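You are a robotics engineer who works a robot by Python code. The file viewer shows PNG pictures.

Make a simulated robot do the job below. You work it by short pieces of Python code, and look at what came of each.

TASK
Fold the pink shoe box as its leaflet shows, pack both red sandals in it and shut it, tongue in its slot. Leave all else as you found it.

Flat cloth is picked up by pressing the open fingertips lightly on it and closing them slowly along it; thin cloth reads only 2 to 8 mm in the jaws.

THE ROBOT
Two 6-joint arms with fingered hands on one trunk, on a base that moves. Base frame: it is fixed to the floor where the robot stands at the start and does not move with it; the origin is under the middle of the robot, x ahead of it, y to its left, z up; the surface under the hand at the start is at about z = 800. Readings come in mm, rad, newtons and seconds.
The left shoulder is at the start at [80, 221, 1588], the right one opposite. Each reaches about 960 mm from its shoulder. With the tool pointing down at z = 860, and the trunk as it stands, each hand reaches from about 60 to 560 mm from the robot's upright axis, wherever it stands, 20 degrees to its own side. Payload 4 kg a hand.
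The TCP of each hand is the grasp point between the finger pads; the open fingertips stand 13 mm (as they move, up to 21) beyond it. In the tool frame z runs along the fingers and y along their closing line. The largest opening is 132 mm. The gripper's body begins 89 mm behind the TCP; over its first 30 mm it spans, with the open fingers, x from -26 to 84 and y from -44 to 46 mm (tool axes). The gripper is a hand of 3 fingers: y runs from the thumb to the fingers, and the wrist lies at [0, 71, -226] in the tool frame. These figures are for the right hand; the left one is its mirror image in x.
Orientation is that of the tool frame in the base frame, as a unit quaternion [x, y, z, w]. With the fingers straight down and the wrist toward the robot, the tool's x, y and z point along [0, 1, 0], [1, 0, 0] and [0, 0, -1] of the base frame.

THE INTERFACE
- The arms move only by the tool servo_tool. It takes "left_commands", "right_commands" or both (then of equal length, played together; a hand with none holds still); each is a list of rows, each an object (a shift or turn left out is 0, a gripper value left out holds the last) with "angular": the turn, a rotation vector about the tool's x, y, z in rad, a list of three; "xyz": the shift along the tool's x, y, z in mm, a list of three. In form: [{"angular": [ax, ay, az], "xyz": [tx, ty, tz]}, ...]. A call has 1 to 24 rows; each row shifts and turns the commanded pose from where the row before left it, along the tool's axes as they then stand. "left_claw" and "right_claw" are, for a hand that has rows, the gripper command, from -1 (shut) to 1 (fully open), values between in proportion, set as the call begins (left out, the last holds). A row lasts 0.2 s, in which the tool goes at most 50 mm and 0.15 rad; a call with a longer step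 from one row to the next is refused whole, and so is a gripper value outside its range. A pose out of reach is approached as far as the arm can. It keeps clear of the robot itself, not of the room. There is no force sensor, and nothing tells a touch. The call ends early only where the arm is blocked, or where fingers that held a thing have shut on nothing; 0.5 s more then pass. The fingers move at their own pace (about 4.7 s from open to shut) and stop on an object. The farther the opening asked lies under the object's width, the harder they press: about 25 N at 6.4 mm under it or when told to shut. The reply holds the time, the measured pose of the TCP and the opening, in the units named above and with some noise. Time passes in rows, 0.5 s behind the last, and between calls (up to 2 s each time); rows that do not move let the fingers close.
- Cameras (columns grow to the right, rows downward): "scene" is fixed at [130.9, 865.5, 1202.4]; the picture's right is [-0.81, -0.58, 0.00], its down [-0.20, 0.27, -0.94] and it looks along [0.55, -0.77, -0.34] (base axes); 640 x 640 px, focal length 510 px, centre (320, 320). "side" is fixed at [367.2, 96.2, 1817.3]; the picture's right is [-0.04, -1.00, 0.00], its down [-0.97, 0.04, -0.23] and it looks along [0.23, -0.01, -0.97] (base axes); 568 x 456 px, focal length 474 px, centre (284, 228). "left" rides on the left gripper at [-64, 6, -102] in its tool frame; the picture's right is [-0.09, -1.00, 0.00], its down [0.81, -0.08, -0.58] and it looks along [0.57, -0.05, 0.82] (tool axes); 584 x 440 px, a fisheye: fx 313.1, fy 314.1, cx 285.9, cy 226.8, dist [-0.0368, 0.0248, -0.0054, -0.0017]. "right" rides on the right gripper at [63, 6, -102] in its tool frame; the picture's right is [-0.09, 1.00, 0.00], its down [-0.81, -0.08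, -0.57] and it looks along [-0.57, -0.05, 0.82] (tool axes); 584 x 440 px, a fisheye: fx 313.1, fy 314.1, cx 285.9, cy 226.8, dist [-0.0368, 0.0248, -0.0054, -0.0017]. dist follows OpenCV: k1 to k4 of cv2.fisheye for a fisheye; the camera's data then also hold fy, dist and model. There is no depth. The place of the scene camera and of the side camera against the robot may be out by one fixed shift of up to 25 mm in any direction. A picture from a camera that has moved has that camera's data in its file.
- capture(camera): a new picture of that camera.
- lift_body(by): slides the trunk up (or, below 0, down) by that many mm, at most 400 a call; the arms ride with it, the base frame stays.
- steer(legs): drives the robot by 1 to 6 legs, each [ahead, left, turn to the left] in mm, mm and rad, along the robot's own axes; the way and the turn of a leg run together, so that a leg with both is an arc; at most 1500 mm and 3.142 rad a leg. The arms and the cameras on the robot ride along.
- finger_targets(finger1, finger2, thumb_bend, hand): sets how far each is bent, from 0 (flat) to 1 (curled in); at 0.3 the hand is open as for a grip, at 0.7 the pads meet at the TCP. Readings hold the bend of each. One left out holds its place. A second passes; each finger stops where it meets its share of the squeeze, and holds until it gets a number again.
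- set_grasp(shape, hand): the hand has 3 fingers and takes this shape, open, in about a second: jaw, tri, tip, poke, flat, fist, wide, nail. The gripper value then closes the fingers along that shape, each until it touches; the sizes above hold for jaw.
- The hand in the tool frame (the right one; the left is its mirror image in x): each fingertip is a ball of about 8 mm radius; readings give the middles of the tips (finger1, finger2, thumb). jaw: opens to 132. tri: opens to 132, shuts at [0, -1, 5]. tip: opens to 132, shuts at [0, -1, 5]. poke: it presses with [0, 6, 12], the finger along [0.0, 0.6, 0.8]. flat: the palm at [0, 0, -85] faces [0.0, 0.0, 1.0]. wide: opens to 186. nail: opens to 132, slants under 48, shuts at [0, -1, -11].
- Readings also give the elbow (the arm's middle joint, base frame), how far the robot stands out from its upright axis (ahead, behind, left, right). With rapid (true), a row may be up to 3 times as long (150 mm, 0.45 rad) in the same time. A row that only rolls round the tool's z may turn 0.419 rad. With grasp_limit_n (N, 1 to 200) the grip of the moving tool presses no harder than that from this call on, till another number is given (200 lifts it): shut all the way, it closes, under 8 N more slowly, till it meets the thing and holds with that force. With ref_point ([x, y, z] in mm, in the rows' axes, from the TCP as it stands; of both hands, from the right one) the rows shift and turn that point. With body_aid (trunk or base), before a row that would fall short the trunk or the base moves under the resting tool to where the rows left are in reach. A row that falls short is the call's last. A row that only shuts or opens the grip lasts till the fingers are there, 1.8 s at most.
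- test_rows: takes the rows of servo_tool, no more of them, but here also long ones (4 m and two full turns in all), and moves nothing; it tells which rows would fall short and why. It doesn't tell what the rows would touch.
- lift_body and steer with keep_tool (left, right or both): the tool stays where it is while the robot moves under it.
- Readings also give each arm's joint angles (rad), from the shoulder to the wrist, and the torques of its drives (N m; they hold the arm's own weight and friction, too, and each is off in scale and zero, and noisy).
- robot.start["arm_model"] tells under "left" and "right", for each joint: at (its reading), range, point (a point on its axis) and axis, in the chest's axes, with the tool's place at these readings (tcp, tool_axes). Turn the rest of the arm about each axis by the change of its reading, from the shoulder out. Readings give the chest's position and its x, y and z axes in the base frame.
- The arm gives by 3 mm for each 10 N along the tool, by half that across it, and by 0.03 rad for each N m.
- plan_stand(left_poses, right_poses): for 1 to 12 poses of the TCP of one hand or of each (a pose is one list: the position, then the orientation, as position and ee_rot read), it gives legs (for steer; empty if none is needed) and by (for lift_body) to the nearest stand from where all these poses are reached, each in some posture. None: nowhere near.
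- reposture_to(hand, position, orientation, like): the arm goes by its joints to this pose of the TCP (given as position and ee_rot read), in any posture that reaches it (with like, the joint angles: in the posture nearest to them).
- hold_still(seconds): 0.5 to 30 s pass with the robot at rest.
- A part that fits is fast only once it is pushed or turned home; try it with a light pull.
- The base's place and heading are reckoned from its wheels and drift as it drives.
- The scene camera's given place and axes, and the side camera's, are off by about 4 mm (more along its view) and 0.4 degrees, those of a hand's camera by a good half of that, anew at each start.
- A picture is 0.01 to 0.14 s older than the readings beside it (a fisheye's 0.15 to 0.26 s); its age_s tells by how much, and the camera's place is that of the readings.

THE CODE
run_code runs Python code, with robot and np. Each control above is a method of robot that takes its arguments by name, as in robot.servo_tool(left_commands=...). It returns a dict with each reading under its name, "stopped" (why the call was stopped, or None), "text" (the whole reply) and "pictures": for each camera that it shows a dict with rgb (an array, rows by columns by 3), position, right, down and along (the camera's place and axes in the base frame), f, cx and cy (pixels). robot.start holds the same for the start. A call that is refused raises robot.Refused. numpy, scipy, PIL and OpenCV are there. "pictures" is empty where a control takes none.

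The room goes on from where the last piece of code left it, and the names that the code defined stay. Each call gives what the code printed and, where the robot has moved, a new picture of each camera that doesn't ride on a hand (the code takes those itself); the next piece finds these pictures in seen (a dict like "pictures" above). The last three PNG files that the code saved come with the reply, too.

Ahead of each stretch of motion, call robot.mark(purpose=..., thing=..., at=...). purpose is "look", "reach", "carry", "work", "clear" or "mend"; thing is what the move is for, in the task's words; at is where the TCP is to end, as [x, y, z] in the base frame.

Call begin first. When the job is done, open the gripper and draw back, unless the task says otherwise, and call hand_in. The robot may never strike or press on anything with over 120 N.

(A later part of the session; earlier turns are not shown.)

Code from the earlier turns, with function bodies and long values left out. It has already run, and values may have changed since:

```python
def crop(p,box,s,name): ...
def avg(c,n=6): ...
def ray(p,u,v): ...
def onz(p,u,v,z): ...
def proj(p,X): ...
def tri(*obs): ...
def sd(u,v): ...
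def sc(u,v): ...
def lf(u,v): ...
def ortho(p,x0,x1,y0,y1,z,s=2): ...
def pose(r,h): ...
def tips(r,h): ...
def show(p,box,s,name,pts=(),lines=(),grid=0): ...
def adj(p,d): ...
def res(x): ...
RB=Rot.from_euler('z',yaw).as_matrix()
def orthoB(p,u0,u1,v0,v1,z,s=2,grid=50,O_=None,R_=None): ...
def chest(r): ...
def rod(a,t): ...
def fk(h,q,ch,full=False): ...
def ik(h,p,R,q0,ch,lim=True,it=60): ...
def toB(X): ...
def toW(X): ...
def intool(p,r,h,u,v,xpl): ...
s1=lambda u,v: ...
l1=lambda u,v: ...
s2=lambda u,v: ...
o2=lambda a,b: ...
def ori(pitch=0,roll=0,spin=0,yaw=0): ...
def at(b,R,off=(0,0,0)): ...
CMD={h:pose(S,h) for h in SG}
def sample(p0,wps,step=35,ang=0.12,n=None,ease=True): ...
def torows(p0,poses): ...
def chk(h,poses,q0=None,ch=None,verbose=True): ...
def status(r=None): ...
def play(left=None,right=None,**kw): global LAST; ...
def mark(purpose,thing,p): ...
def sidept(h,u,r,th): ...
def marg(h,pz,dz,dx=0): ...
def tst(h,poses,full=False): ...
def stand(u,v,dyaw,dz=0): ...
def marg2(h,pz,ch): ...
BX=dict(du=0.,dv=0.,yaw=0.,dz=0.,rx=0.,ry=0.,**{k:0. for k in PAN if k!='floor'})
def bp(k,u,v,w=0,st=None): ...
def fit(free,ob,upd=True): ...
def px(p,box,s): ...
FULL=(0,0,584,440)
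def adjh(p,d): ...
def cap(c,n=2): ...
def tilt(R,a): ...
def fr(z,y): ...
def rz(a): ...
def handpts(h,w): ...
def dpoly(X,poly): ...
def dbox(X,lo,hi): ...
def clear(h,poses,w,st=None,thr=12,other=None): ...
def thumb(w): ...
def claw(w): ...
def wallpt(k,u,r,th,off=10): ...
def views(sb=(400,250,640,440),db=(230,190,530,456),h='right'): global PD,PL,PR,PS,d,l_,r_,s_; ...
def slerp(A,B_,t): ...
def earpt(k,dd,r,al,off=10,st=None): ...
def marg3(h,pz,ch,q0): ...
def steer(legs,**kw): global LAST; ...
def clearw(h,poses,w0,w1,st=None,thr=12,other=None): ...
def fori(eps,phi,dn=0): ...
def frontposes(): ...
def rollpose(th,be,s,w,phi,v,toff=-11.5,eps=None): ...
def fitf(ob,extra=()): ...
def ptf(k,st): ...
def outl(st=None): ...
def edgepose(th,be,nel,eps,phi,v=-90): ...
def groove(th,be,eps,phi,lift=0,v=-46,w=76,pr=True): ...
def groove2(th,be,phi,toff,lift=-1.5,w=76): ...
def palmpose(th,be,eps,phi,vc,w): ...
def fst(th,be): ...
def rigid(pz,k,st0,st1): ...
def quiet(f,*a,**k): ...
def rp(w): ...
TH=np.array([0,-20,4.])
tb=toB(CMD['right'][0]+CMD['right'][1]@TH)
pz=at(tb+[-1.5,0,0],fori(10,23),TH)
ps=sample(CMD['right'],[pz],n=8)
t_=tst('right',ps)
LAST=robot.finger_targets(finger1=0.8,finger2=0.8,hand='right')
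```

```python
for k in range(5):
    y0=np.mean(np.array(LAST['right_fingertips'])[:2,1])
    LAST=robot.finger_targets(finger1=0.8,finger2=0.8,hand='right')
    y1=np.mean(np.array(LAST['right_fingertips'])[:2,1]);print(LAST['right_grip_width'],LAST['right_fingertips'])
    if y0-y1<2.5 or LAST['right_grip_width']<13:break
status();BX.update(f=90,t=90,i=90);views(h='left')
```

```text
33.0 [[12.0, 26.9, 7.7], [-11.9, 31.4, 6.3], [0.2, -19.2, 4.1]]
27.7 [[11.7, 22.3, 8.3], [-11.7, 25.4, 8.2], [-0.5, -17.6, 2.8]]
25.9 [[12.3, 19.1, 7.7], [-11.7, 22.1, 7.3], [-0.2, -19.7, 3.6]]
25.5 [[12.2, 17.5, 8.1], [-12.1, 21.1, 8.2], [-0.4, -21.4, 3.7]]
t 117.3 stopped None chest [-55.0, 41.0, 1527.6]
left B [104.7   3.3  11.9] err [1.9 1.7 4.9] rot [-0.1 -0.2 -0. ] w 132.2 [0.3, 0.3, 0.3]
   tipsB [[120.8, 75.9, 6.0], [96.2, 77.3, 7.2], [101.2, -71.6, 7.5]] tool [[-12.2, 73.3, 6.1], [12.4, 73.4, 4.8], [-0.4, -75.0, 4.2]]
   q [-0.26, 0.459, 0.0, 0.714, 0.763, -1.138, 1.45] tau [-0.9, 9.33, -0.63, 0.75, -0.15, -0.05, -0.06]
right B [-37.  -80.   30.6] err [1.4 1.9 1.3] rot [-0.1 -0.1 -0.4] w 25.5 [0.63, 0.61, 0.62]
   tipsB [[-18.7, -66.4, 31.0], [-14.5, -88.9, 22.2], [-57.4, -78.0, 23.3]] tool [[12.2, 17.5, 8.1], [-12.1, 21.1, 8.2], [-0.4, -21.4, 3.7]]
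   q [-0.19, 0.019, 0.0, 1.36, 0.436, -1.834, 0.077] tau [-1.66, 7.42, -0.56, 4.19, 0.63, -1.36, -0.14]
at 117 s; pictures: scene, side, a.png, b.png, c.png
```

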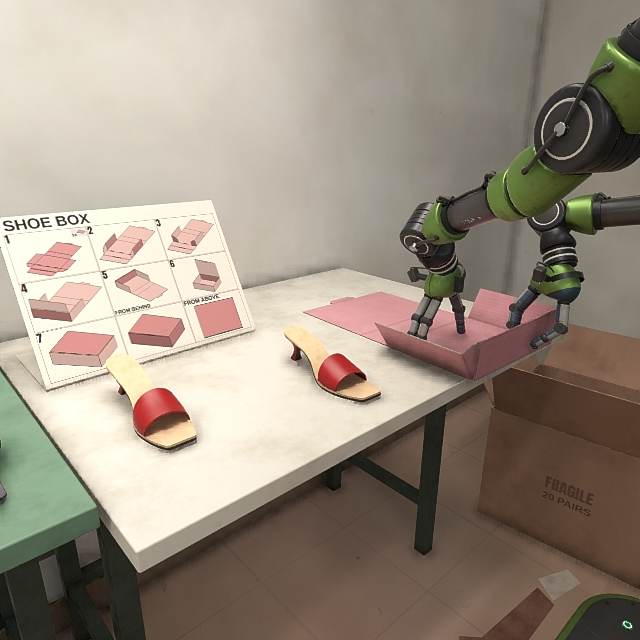

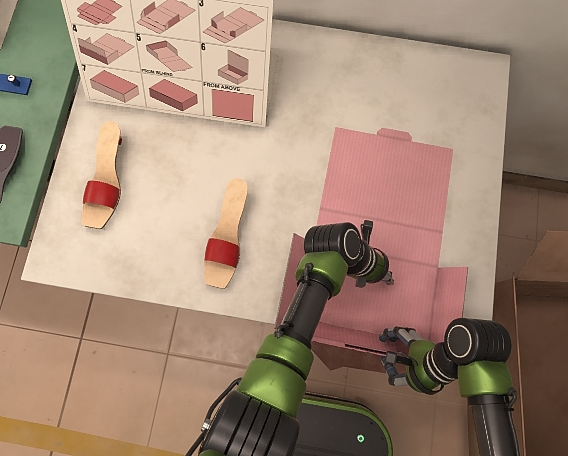

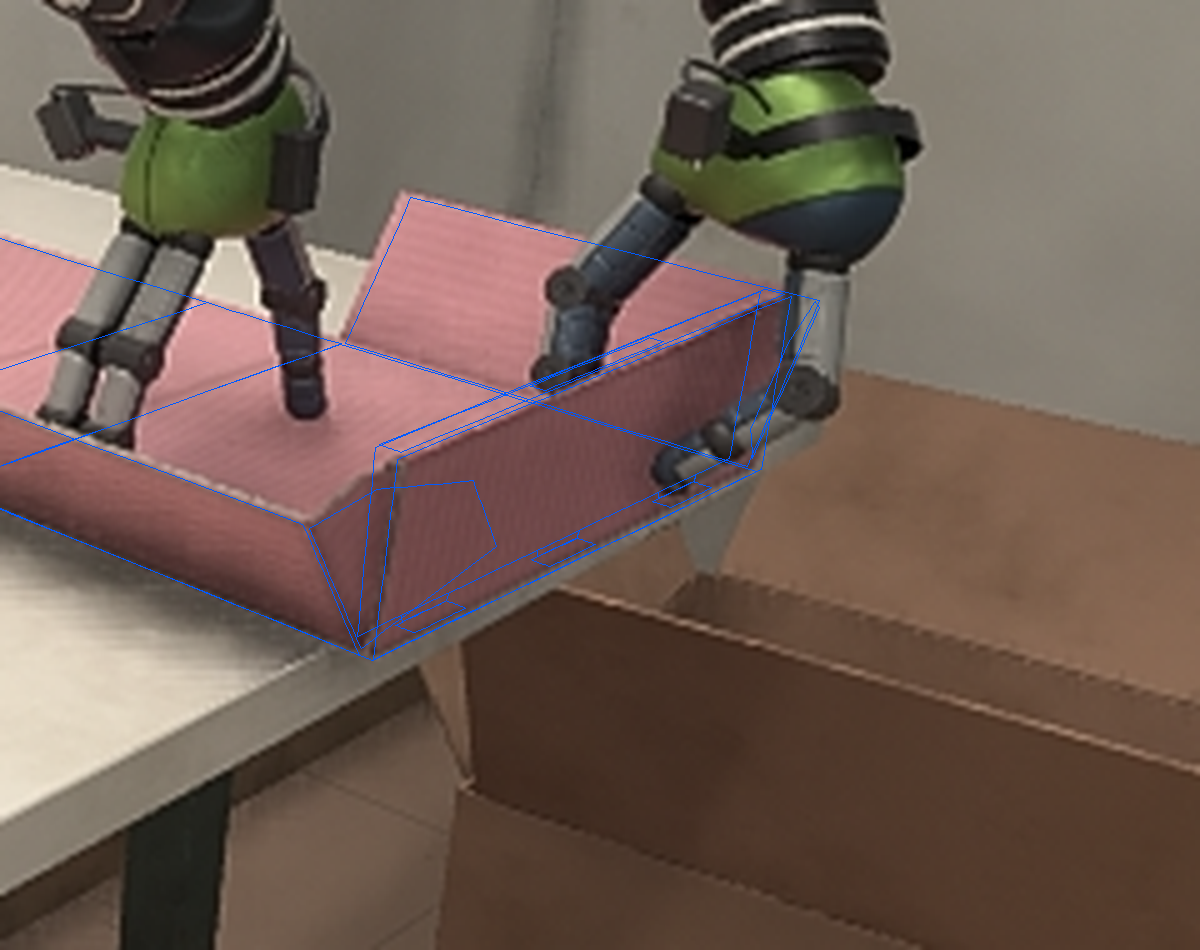

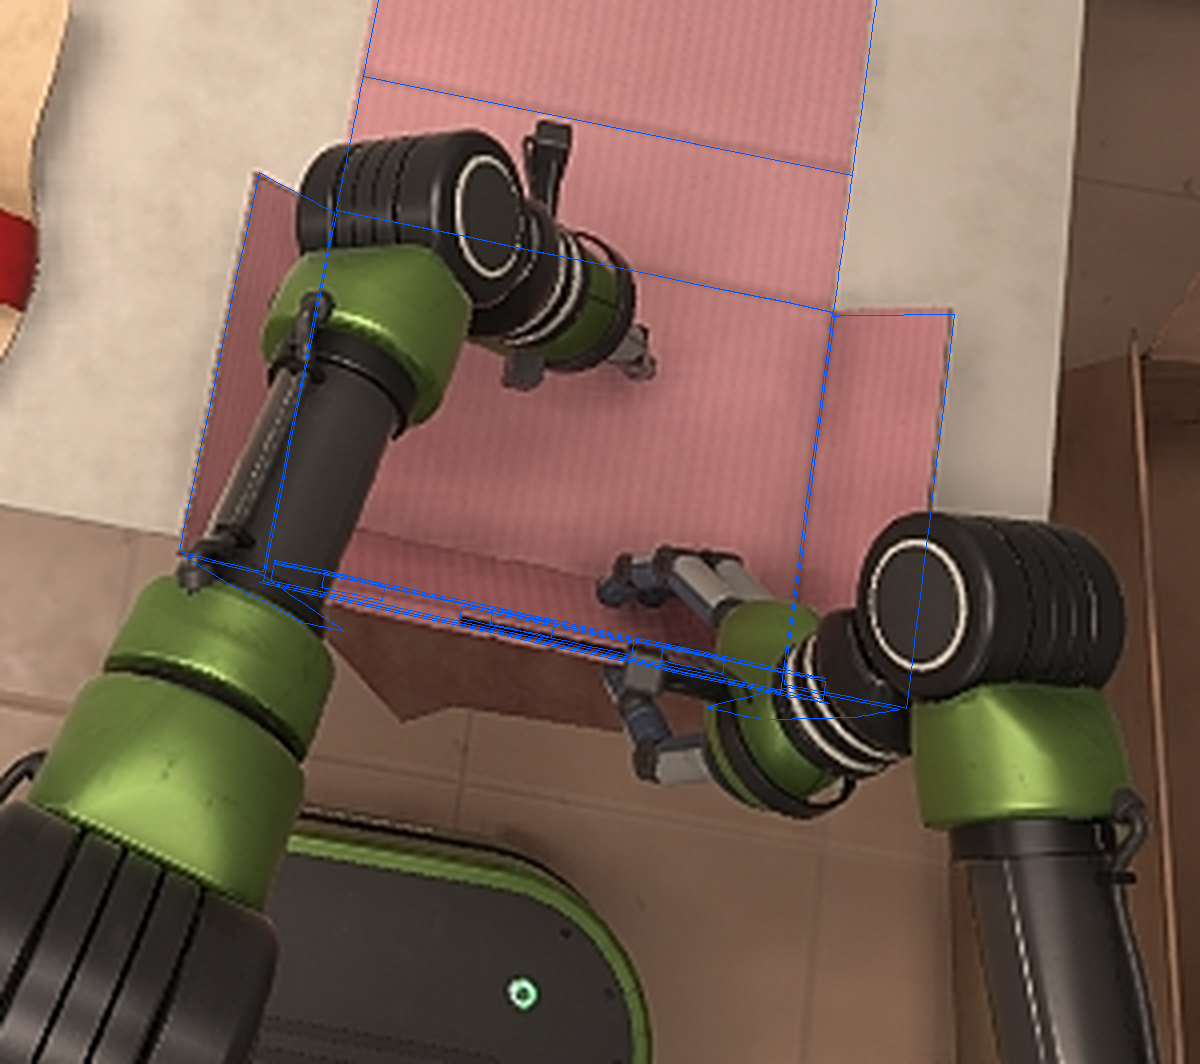

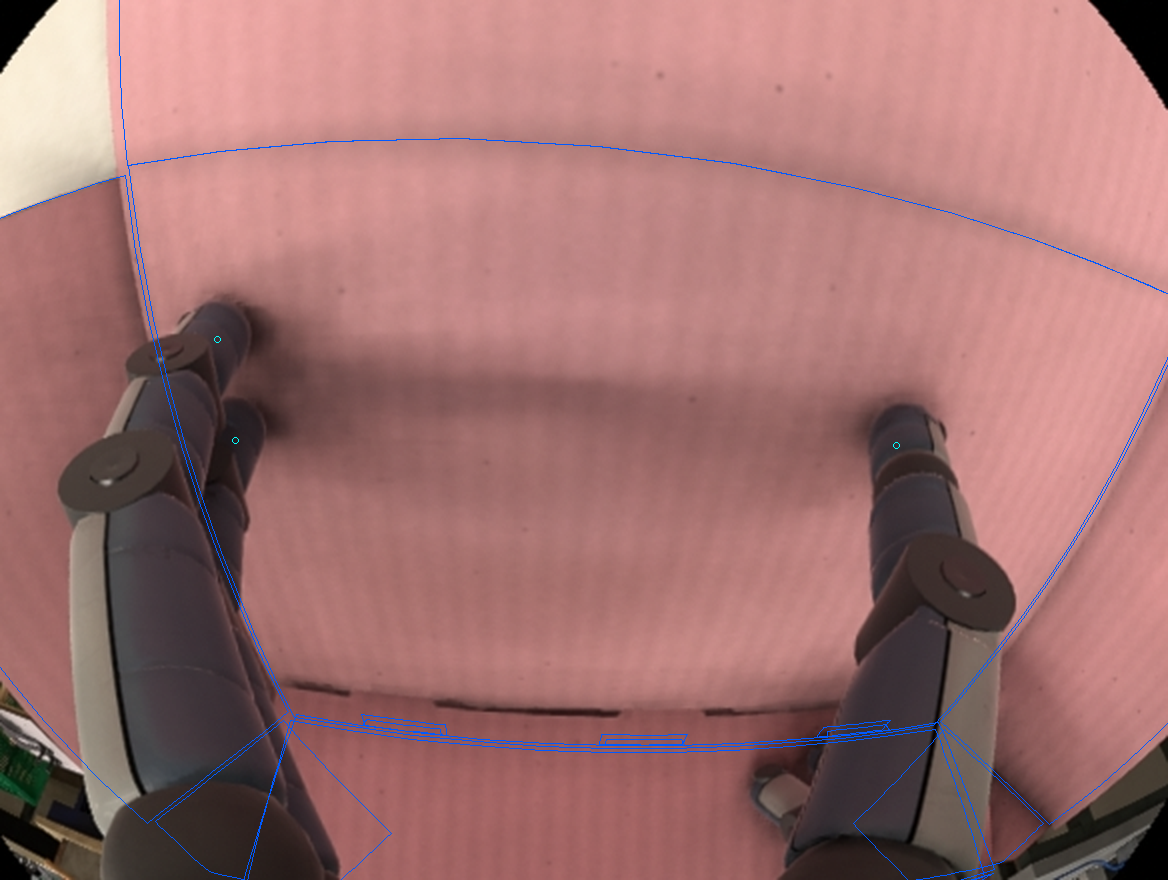

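```python
BX.update(f=90,t=130,i=32)
G1=(CMD['right'],dict(BX))
wl=lambda f:rigid(G1[0],'f',G1[1],dict(G1[1],f=f))
ps=sample(CMD['right'],[wl(81),wl(72)],n=6)
ps+=[ps[-1]]*10
t_=tst('right',ps);print(len(ps),t_);assert 'every row' in t_
mark('work','inner flap of the pink shoe box',ps[-1])
play(right=ps,right_claw=-1);status();BX.update(f=72,i=42);views(h='left')
```

```text
16 every row is in reach
t 120.7 stopped None chest [-55.0, 41.1, 1527.6]
left B [103.3   2.8  12. ] err [0.5 1.2 5. ] rot [ 0.   0.  -0.4] w 131.6 [0.3, 0.3, 0.29]
   tipsB [[119.8, 75.3, 6.2], [95.2, 76.8, 7.5], [99.3, -72.1, 7.5]] tool [[-12.2, 73.3, 6.1], [12.4, 73.4, 4.8], [-0.4, -75.0, 4.2]]
   q [-0.262, 0.459, 0.0, 0.714, 0.761, -1.143, 1.45] tau [1.18, 10.93, -0.32, 1.64, -0.84, 1.03, -0.34]
right B [-44.8 -79.6  31.6] err [3.3 1.9 0.7] rot [ 0.2  0.2 -0.6] w 17.8 [0.62, 0.62, 0.62]
   tipsB [[-26.3, -66.4, 37.8], [-22.8, -88.6, 29.6], [-58.8, -78.0, 22.8]] tool [[11.9, 18.6, 8.2], [-12.0, 18.9, 8.1], [0.4, -16.6, 1.5]]
   q [-0.248, -0.176, 0.0, 1.559, 0.368, -1.536, 0.033] tau [-1.57, 0.74, -0.27, 4.38, 0.16, -2.01, -0.27]
at 121 s; pictures: scene, side, a.png, b.png, c.png
```

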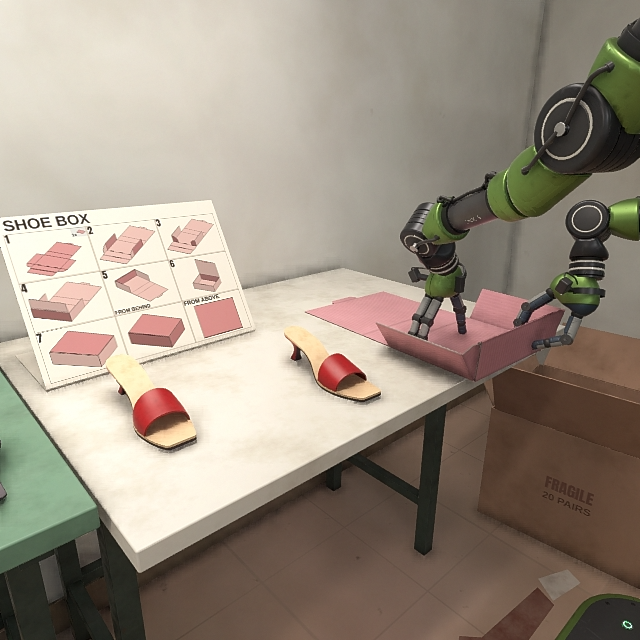

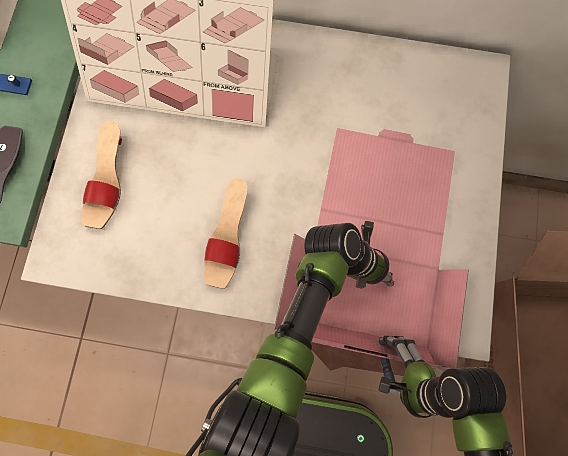

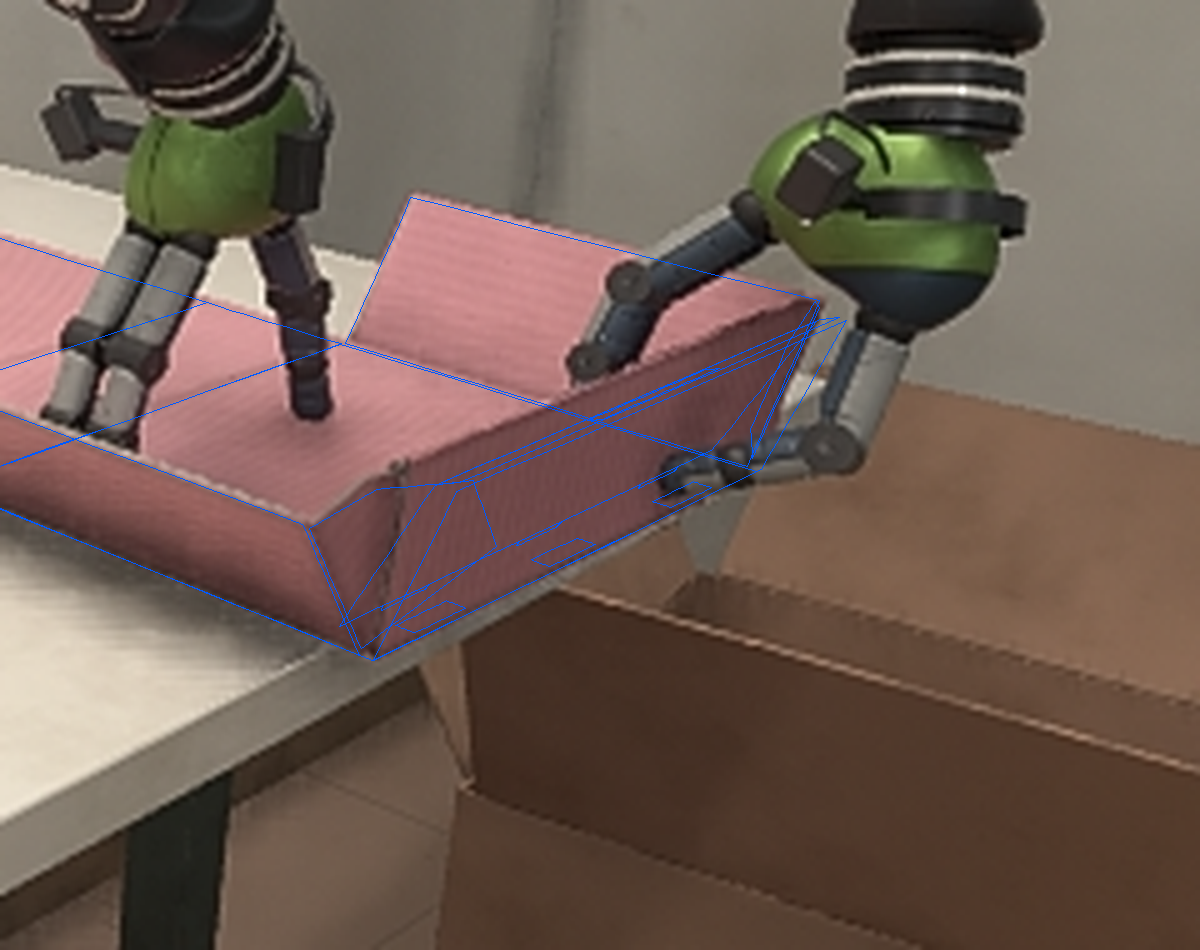

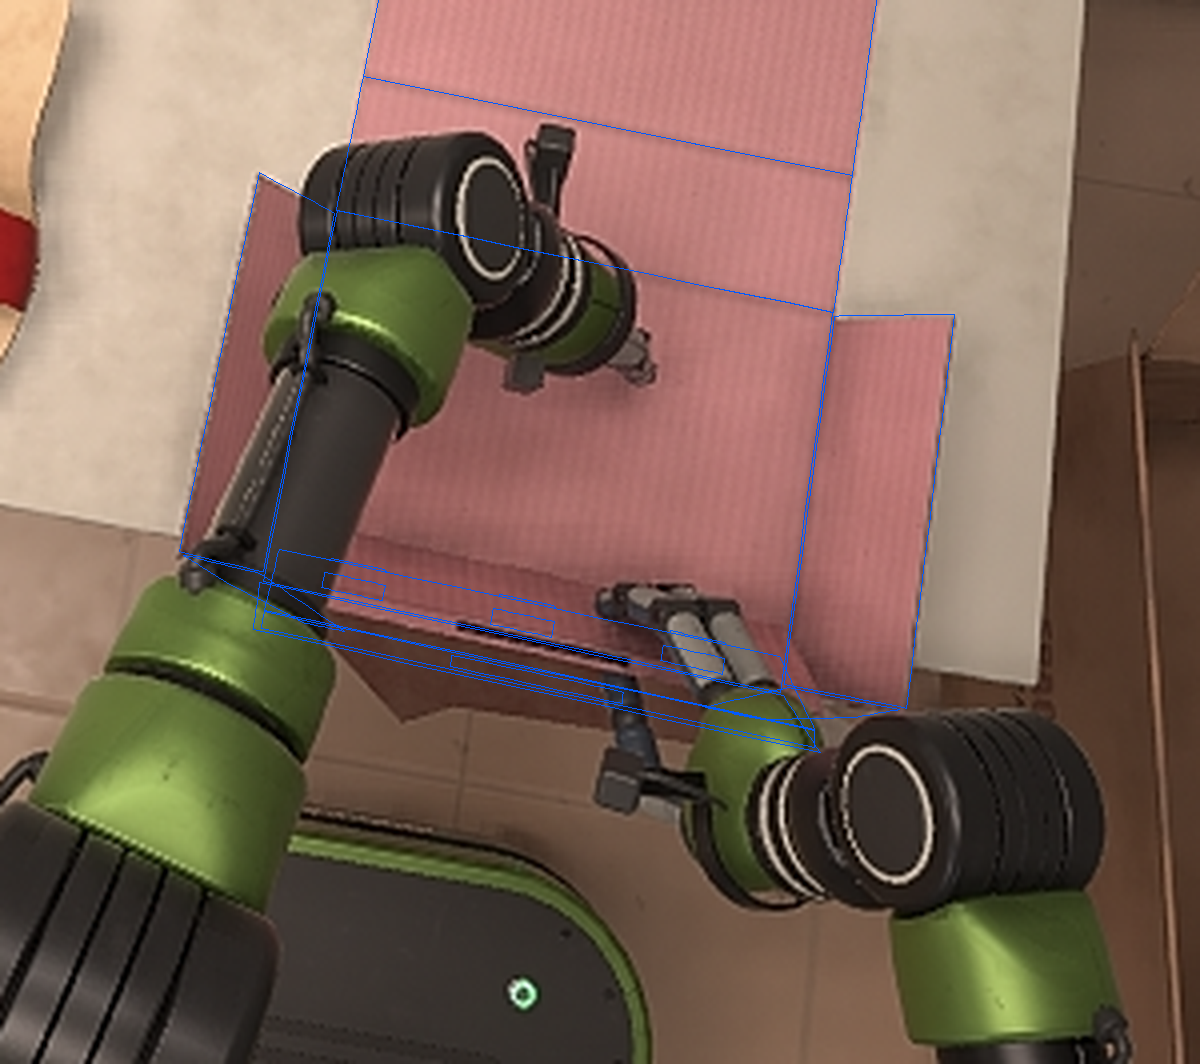

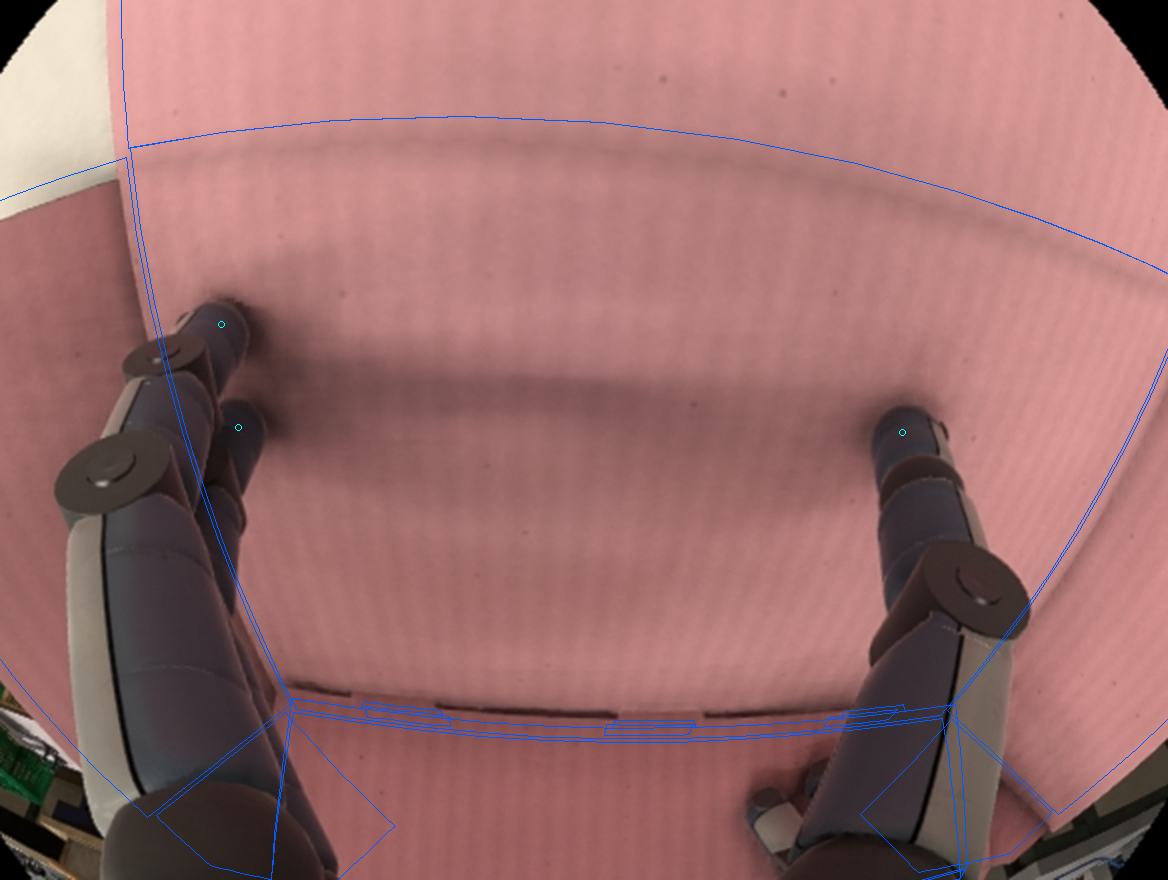

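```python
PS=cap('scene',8);PD=cap('side',8);PR=cap('right',3)
show(PS,(455,325,505,390),16,'a.png',[],[]);show(PD,(300,310,470,380),8,'b.png',[],[]);BX.update(f=89,t=125,i=40);show(PR,FULL,2,'c.png',[],[])
```

```text
at 121 s; pictures: a.png, b.png, c.png
```

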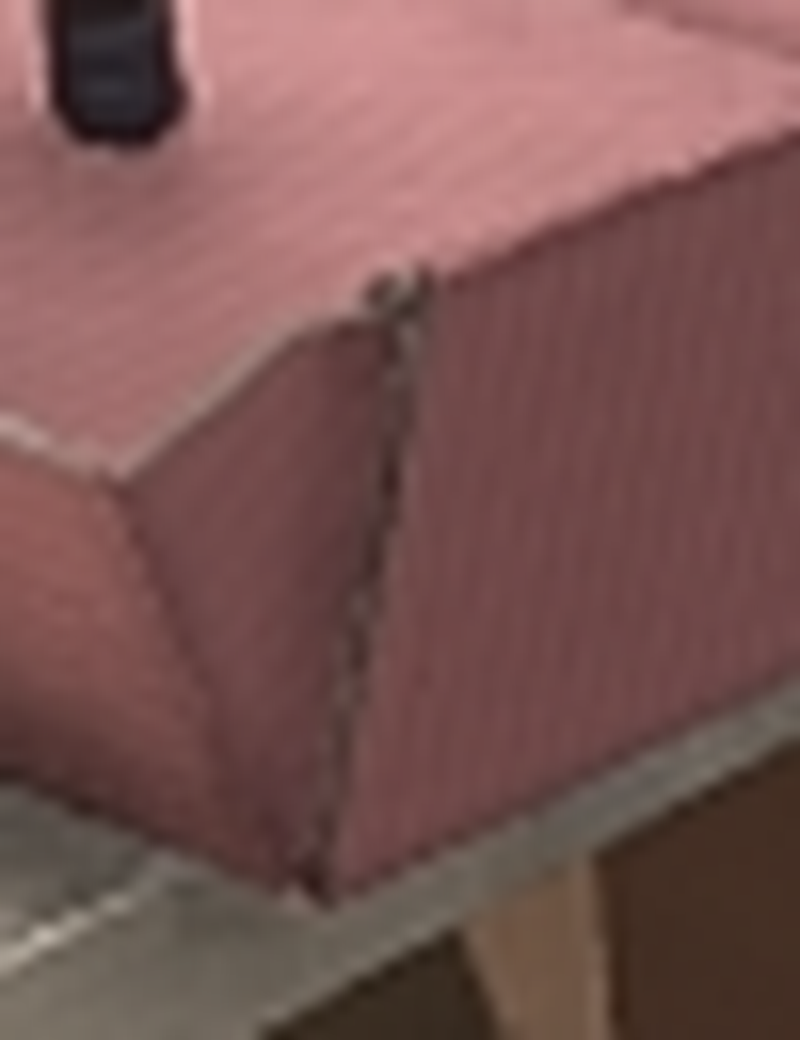

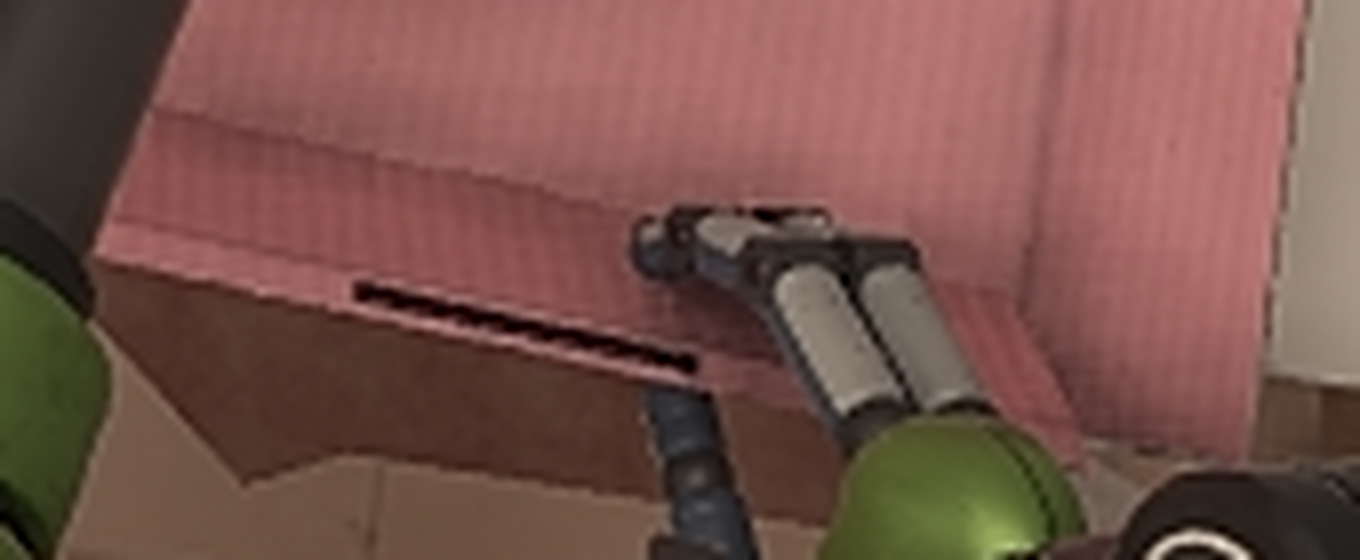

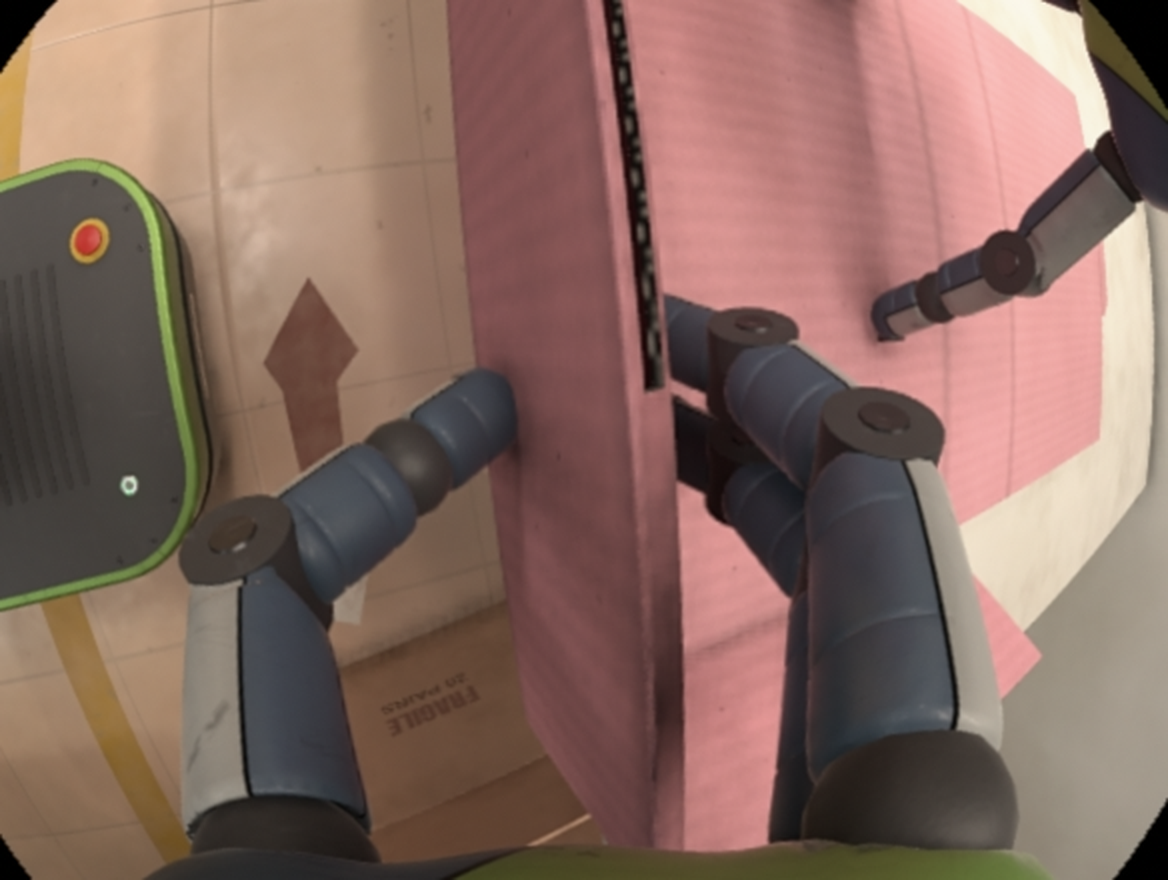

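```python
TH=np.array([0,-25,4.])
pz=at((-58.3,-78,14.5),fori(3,20),TH)
print(toB(pz[0]),[toB(pz[0]+pz[1]@np.array(x)) for x in[(12,24,7.5),(-12,24,7.5),(-12,14,8.2)]],marg3('right',pz,chest(LAST),LAST['right_joint angles']))
mid=at((-59,-78,20),fori(14,22),TH)
ps=sample(CMD['right'],[mid,pz],n=7)
t_=tst('right',ps);print(len(ps),t_);assert 'every row' in t_
clear('right',[pz],32,thr=12)
mark('work','inner flap of the pink shoe box',pz)
play(right=ps,right_claw=claw(32));status()
play(right=[pz]*2,right_claw=-1);status();views(h='left')
```

```text
[-33.6 -80.3  19.6] [array([ -9. , -67.4,  17.9]), array([ -9.4, -89.9,   9.7]), array([-19.3, -89.3,   8.5])] -0.19  0.13 -1.89  0.11/638 
7 every row is in reach
right {'table': (4.0, 0, 'f22'), 'floor': (4.9, 0, 'f22'), 'f': (-1.0, 0, 'th2'), 'i': (5.9, 0, 'f22')}
t 122.6 stopped None chest [-56.7, 41.0, 1527.8]
left B [103.6   2.8  11.7] err [0.8 1.1 4.7] rot [ 0.2 -0.2 -0.4] w 130.4 [0.3, 0.3, 0.31]
   tipsB [[120.1, 75.3, 6.1], [95.5, 76.8, 7.3], [99.6, -72.1, 7.0]] tool [[-12.2, 73.3, 6.1], [12.4, 73.4, 4.8], [-0.4, -75.0, 4.2]]
   q [-0.262, 0.463, 0.0, 0.703, 0.761, -1.136, 1.447] tau [1.69, 10.39, -0.2, 1.49, -0.29, 0.2, -0.17]
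right B [-35.1 -79.6  20.6] err [-1.5  0.7  1. ] rot [-0.1 -0.  -0.2] w 32.4 [0.65, 0.63, 0.6]
   tipsB [[-16.3, -67.1, 22.0], [-14.4, -90.2, 13.7], [-58.7, -77.1, 16.7]] tool [[12.6, 18.3, 4.1], [-11.9, 20.7, 4.2], [0.5, -23.9, 3.0]]
   q [-0.204, 0.119, 0.0, 1.208, 0.438, -1.899, 0.133] tau [-0.56, 11.39, -0.47, 3.48, -0.74, 0.33, 0.2]
t 123.6 stopped None chest [-56.9, 41.0, 1527.7]
left B [103.6   2.7  12.2] err [0.8 1.1 5.2] rot [ 0.  -0.1 -0.4] w 132.1 [0.3, 0.3, 0.29]
   tipsB [[120.1, 75.2, 6.4], [95.6, 76.7, 7.7], [99.6, -72.2, 7.7]] tool [[-12.2, 73.3, 6.1], [12.4, 73.4, 4.8], [-0.4, -75.0, 4.2]]
   q [-0.262, 0.464, 0.0, 0.703, 0.763, -1.138, 1.447] tau [1.39, 9.15, -0.02, 2.06, -0.57, 0.35, -0.14]
right B [-35.2 -79.6  20.5] err [-1.6  0.7  0.9] rot [-0.  -0.2 -0.2] w 31.1 [0.65, 0.63, 0.6]
   tipsB [[-17.3, -67.5, 21.3], [-14.5, -90.2, 13.7], [-58.5, -77.6, 16.3]] tool [[12.0, 17.4, 4.5], [-11.9, 20.7, 4.2], [0.0, -23.6, 3.1]]
   q [-0.204, 0.119, 0.0, 1.21, 0.436, -1.899, 0.133] tau [-0.85, 11.19, -0.51, 4.24, -0.64, 0.45, 0.14]
at 124 s; pictures: scene, side, a.png, b.png, c.png
```

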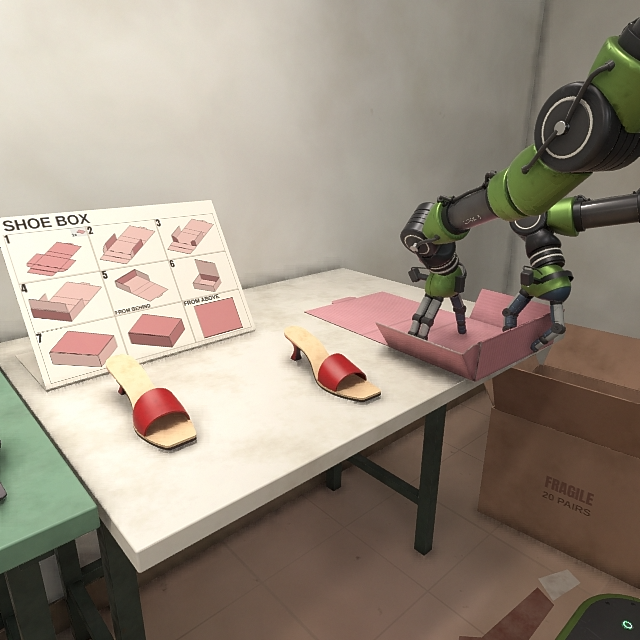

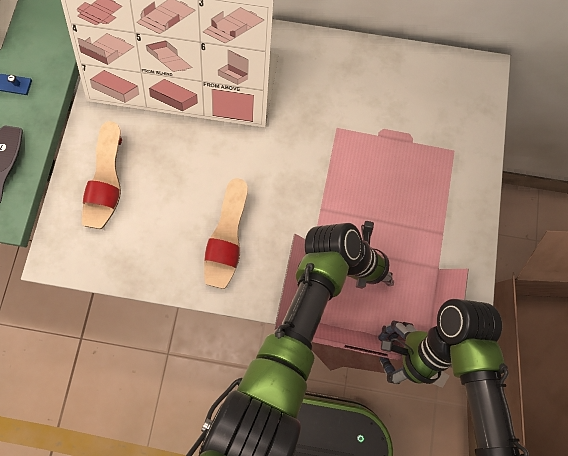

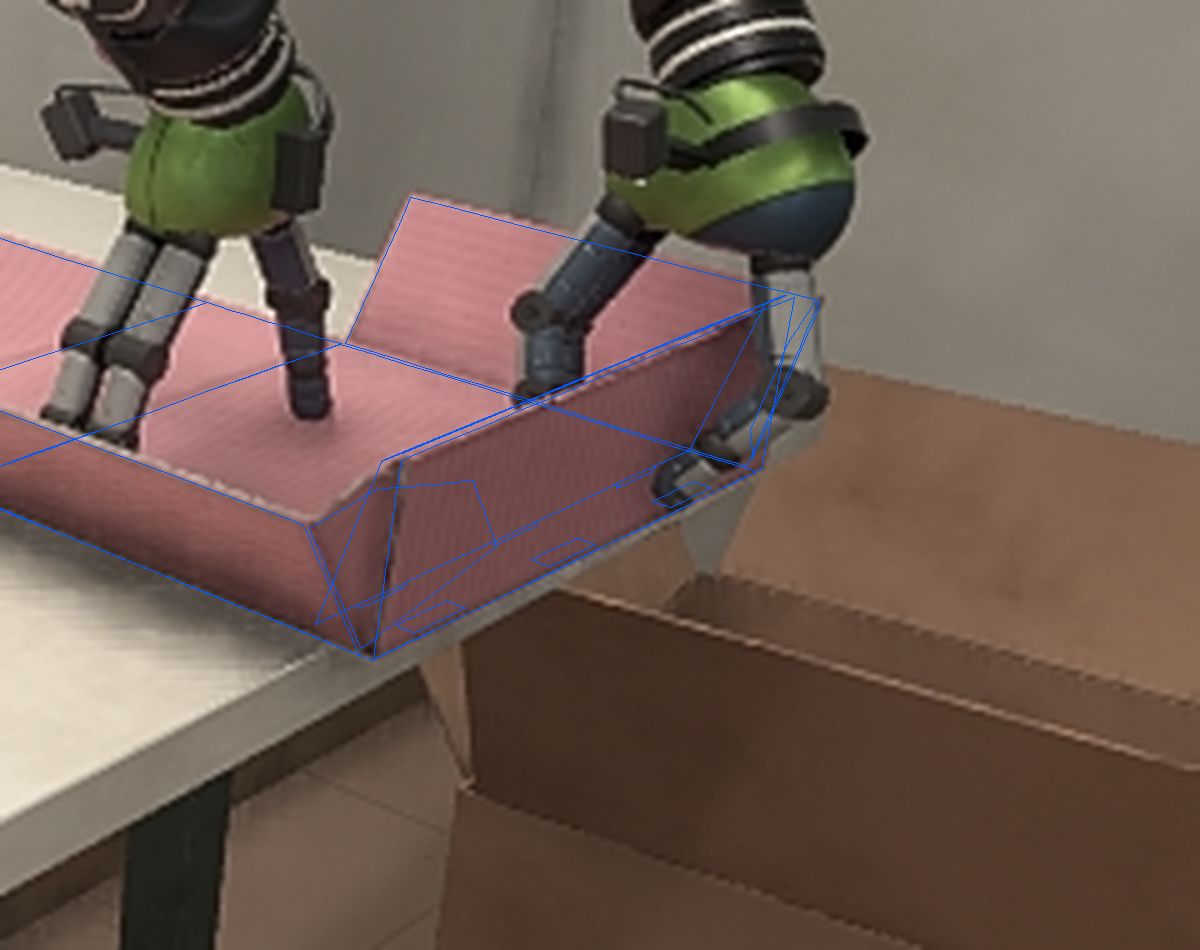

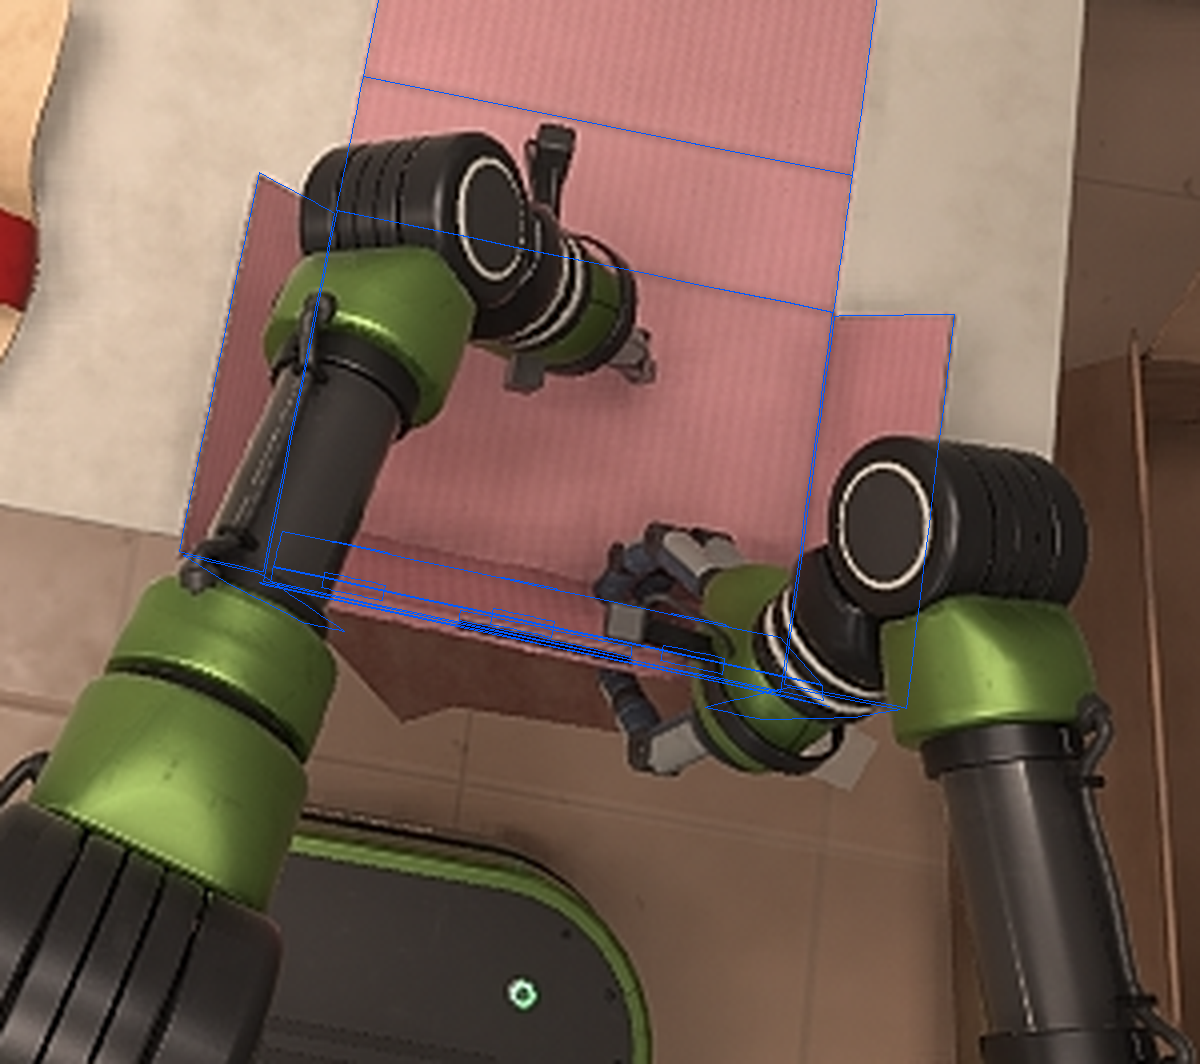

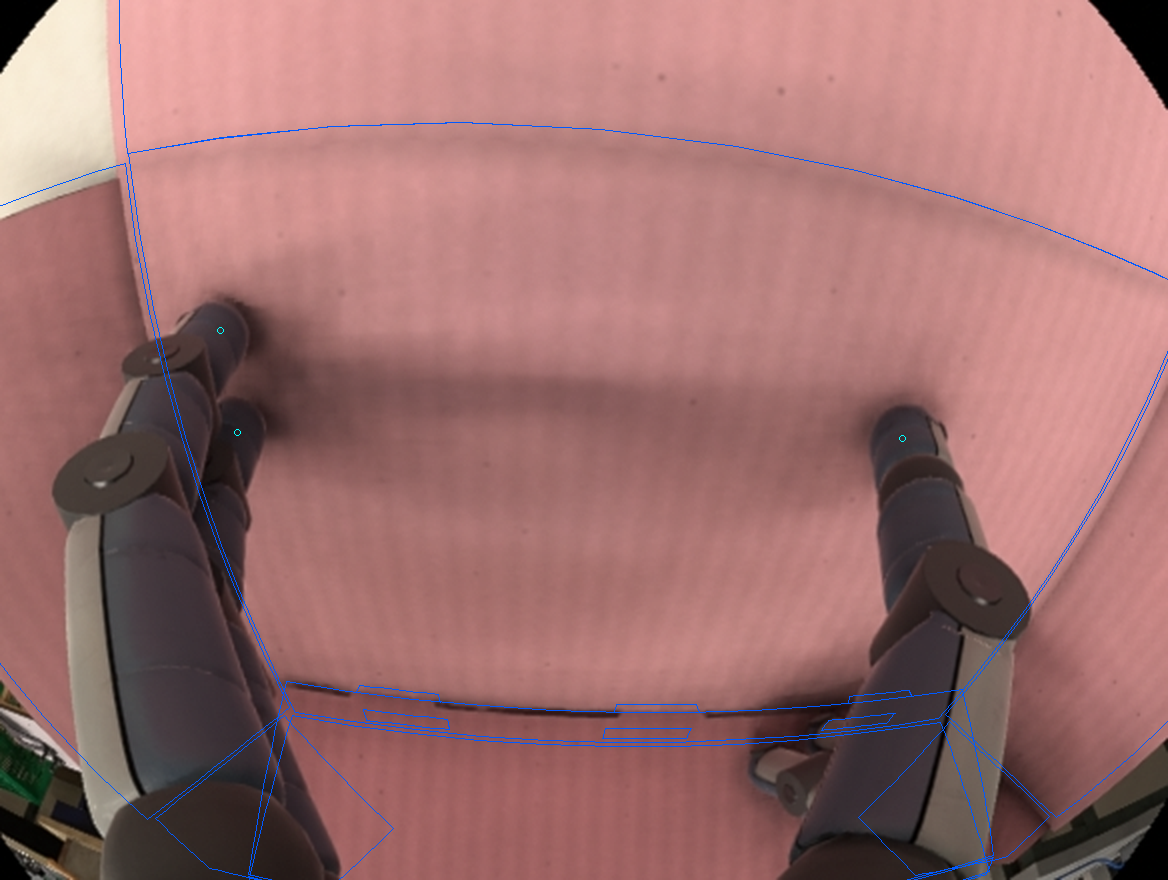

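```python
p,R=CMD['right'];pz=(p+RB@np.array([-3,0,1.5]),R)
ps=sample(CMD['right'],[pz],n=10,ease=False)
mark('work','inner flap of the pink shoe box',pz)
play(right=ps,right_claw=-1,grasp_limit_n=200);status();views(h='left')
```

```text
t 125.8 stopped None chest [-54.9, 41.5, 1526.7]
left B [103.8   3.   11.8] err [1.  1.4 4.8] rot [ 0.  -0.1 -0.4] w 131.2 [0.3, 0.3, 0.3]
   tipsB [[120.2, 75.5, 6.0], [95.7, 77.0, 7.3], [99.8, -71.9, 7.3]] tool [[-12.2, 73.3, 6.1], [12.4, 73.4, 4.8], [-0.4, -75.0, 4.2]]
   q [-0.262, 0.461, 0.0, 0.71, 0.763, -1.14, 1.449] tau [1.08, 9.89, -0.34, 2.06, -0.57, 0.62, -0.17]
right B [-36.2 -77.4  23. ] err [0.4 2.8 1.9] rot [-0.1 -0.4 -0.4] w 30.6 [0.65, 0.63, 0.6]
   tipsB [[-17.3, -66.4, 24.3], [-15.5, -88.1, 16.2], [-59.5, -75.4, 18.7]] tool [[11.2, 18.4, 3.8], [-11.9, 20.7, 4.2], [0.0, -23.6, 3.1]]
   q [-0.204, 0.11, 0.0, 1.222, 0.436, -1.899, 0.134] tau [-0.85, 8.55, -0.58, 4.36, -0.37, -1.37, 0.14]
at 126 s; pictures: scene, side, a.png, b.png, c.png
```

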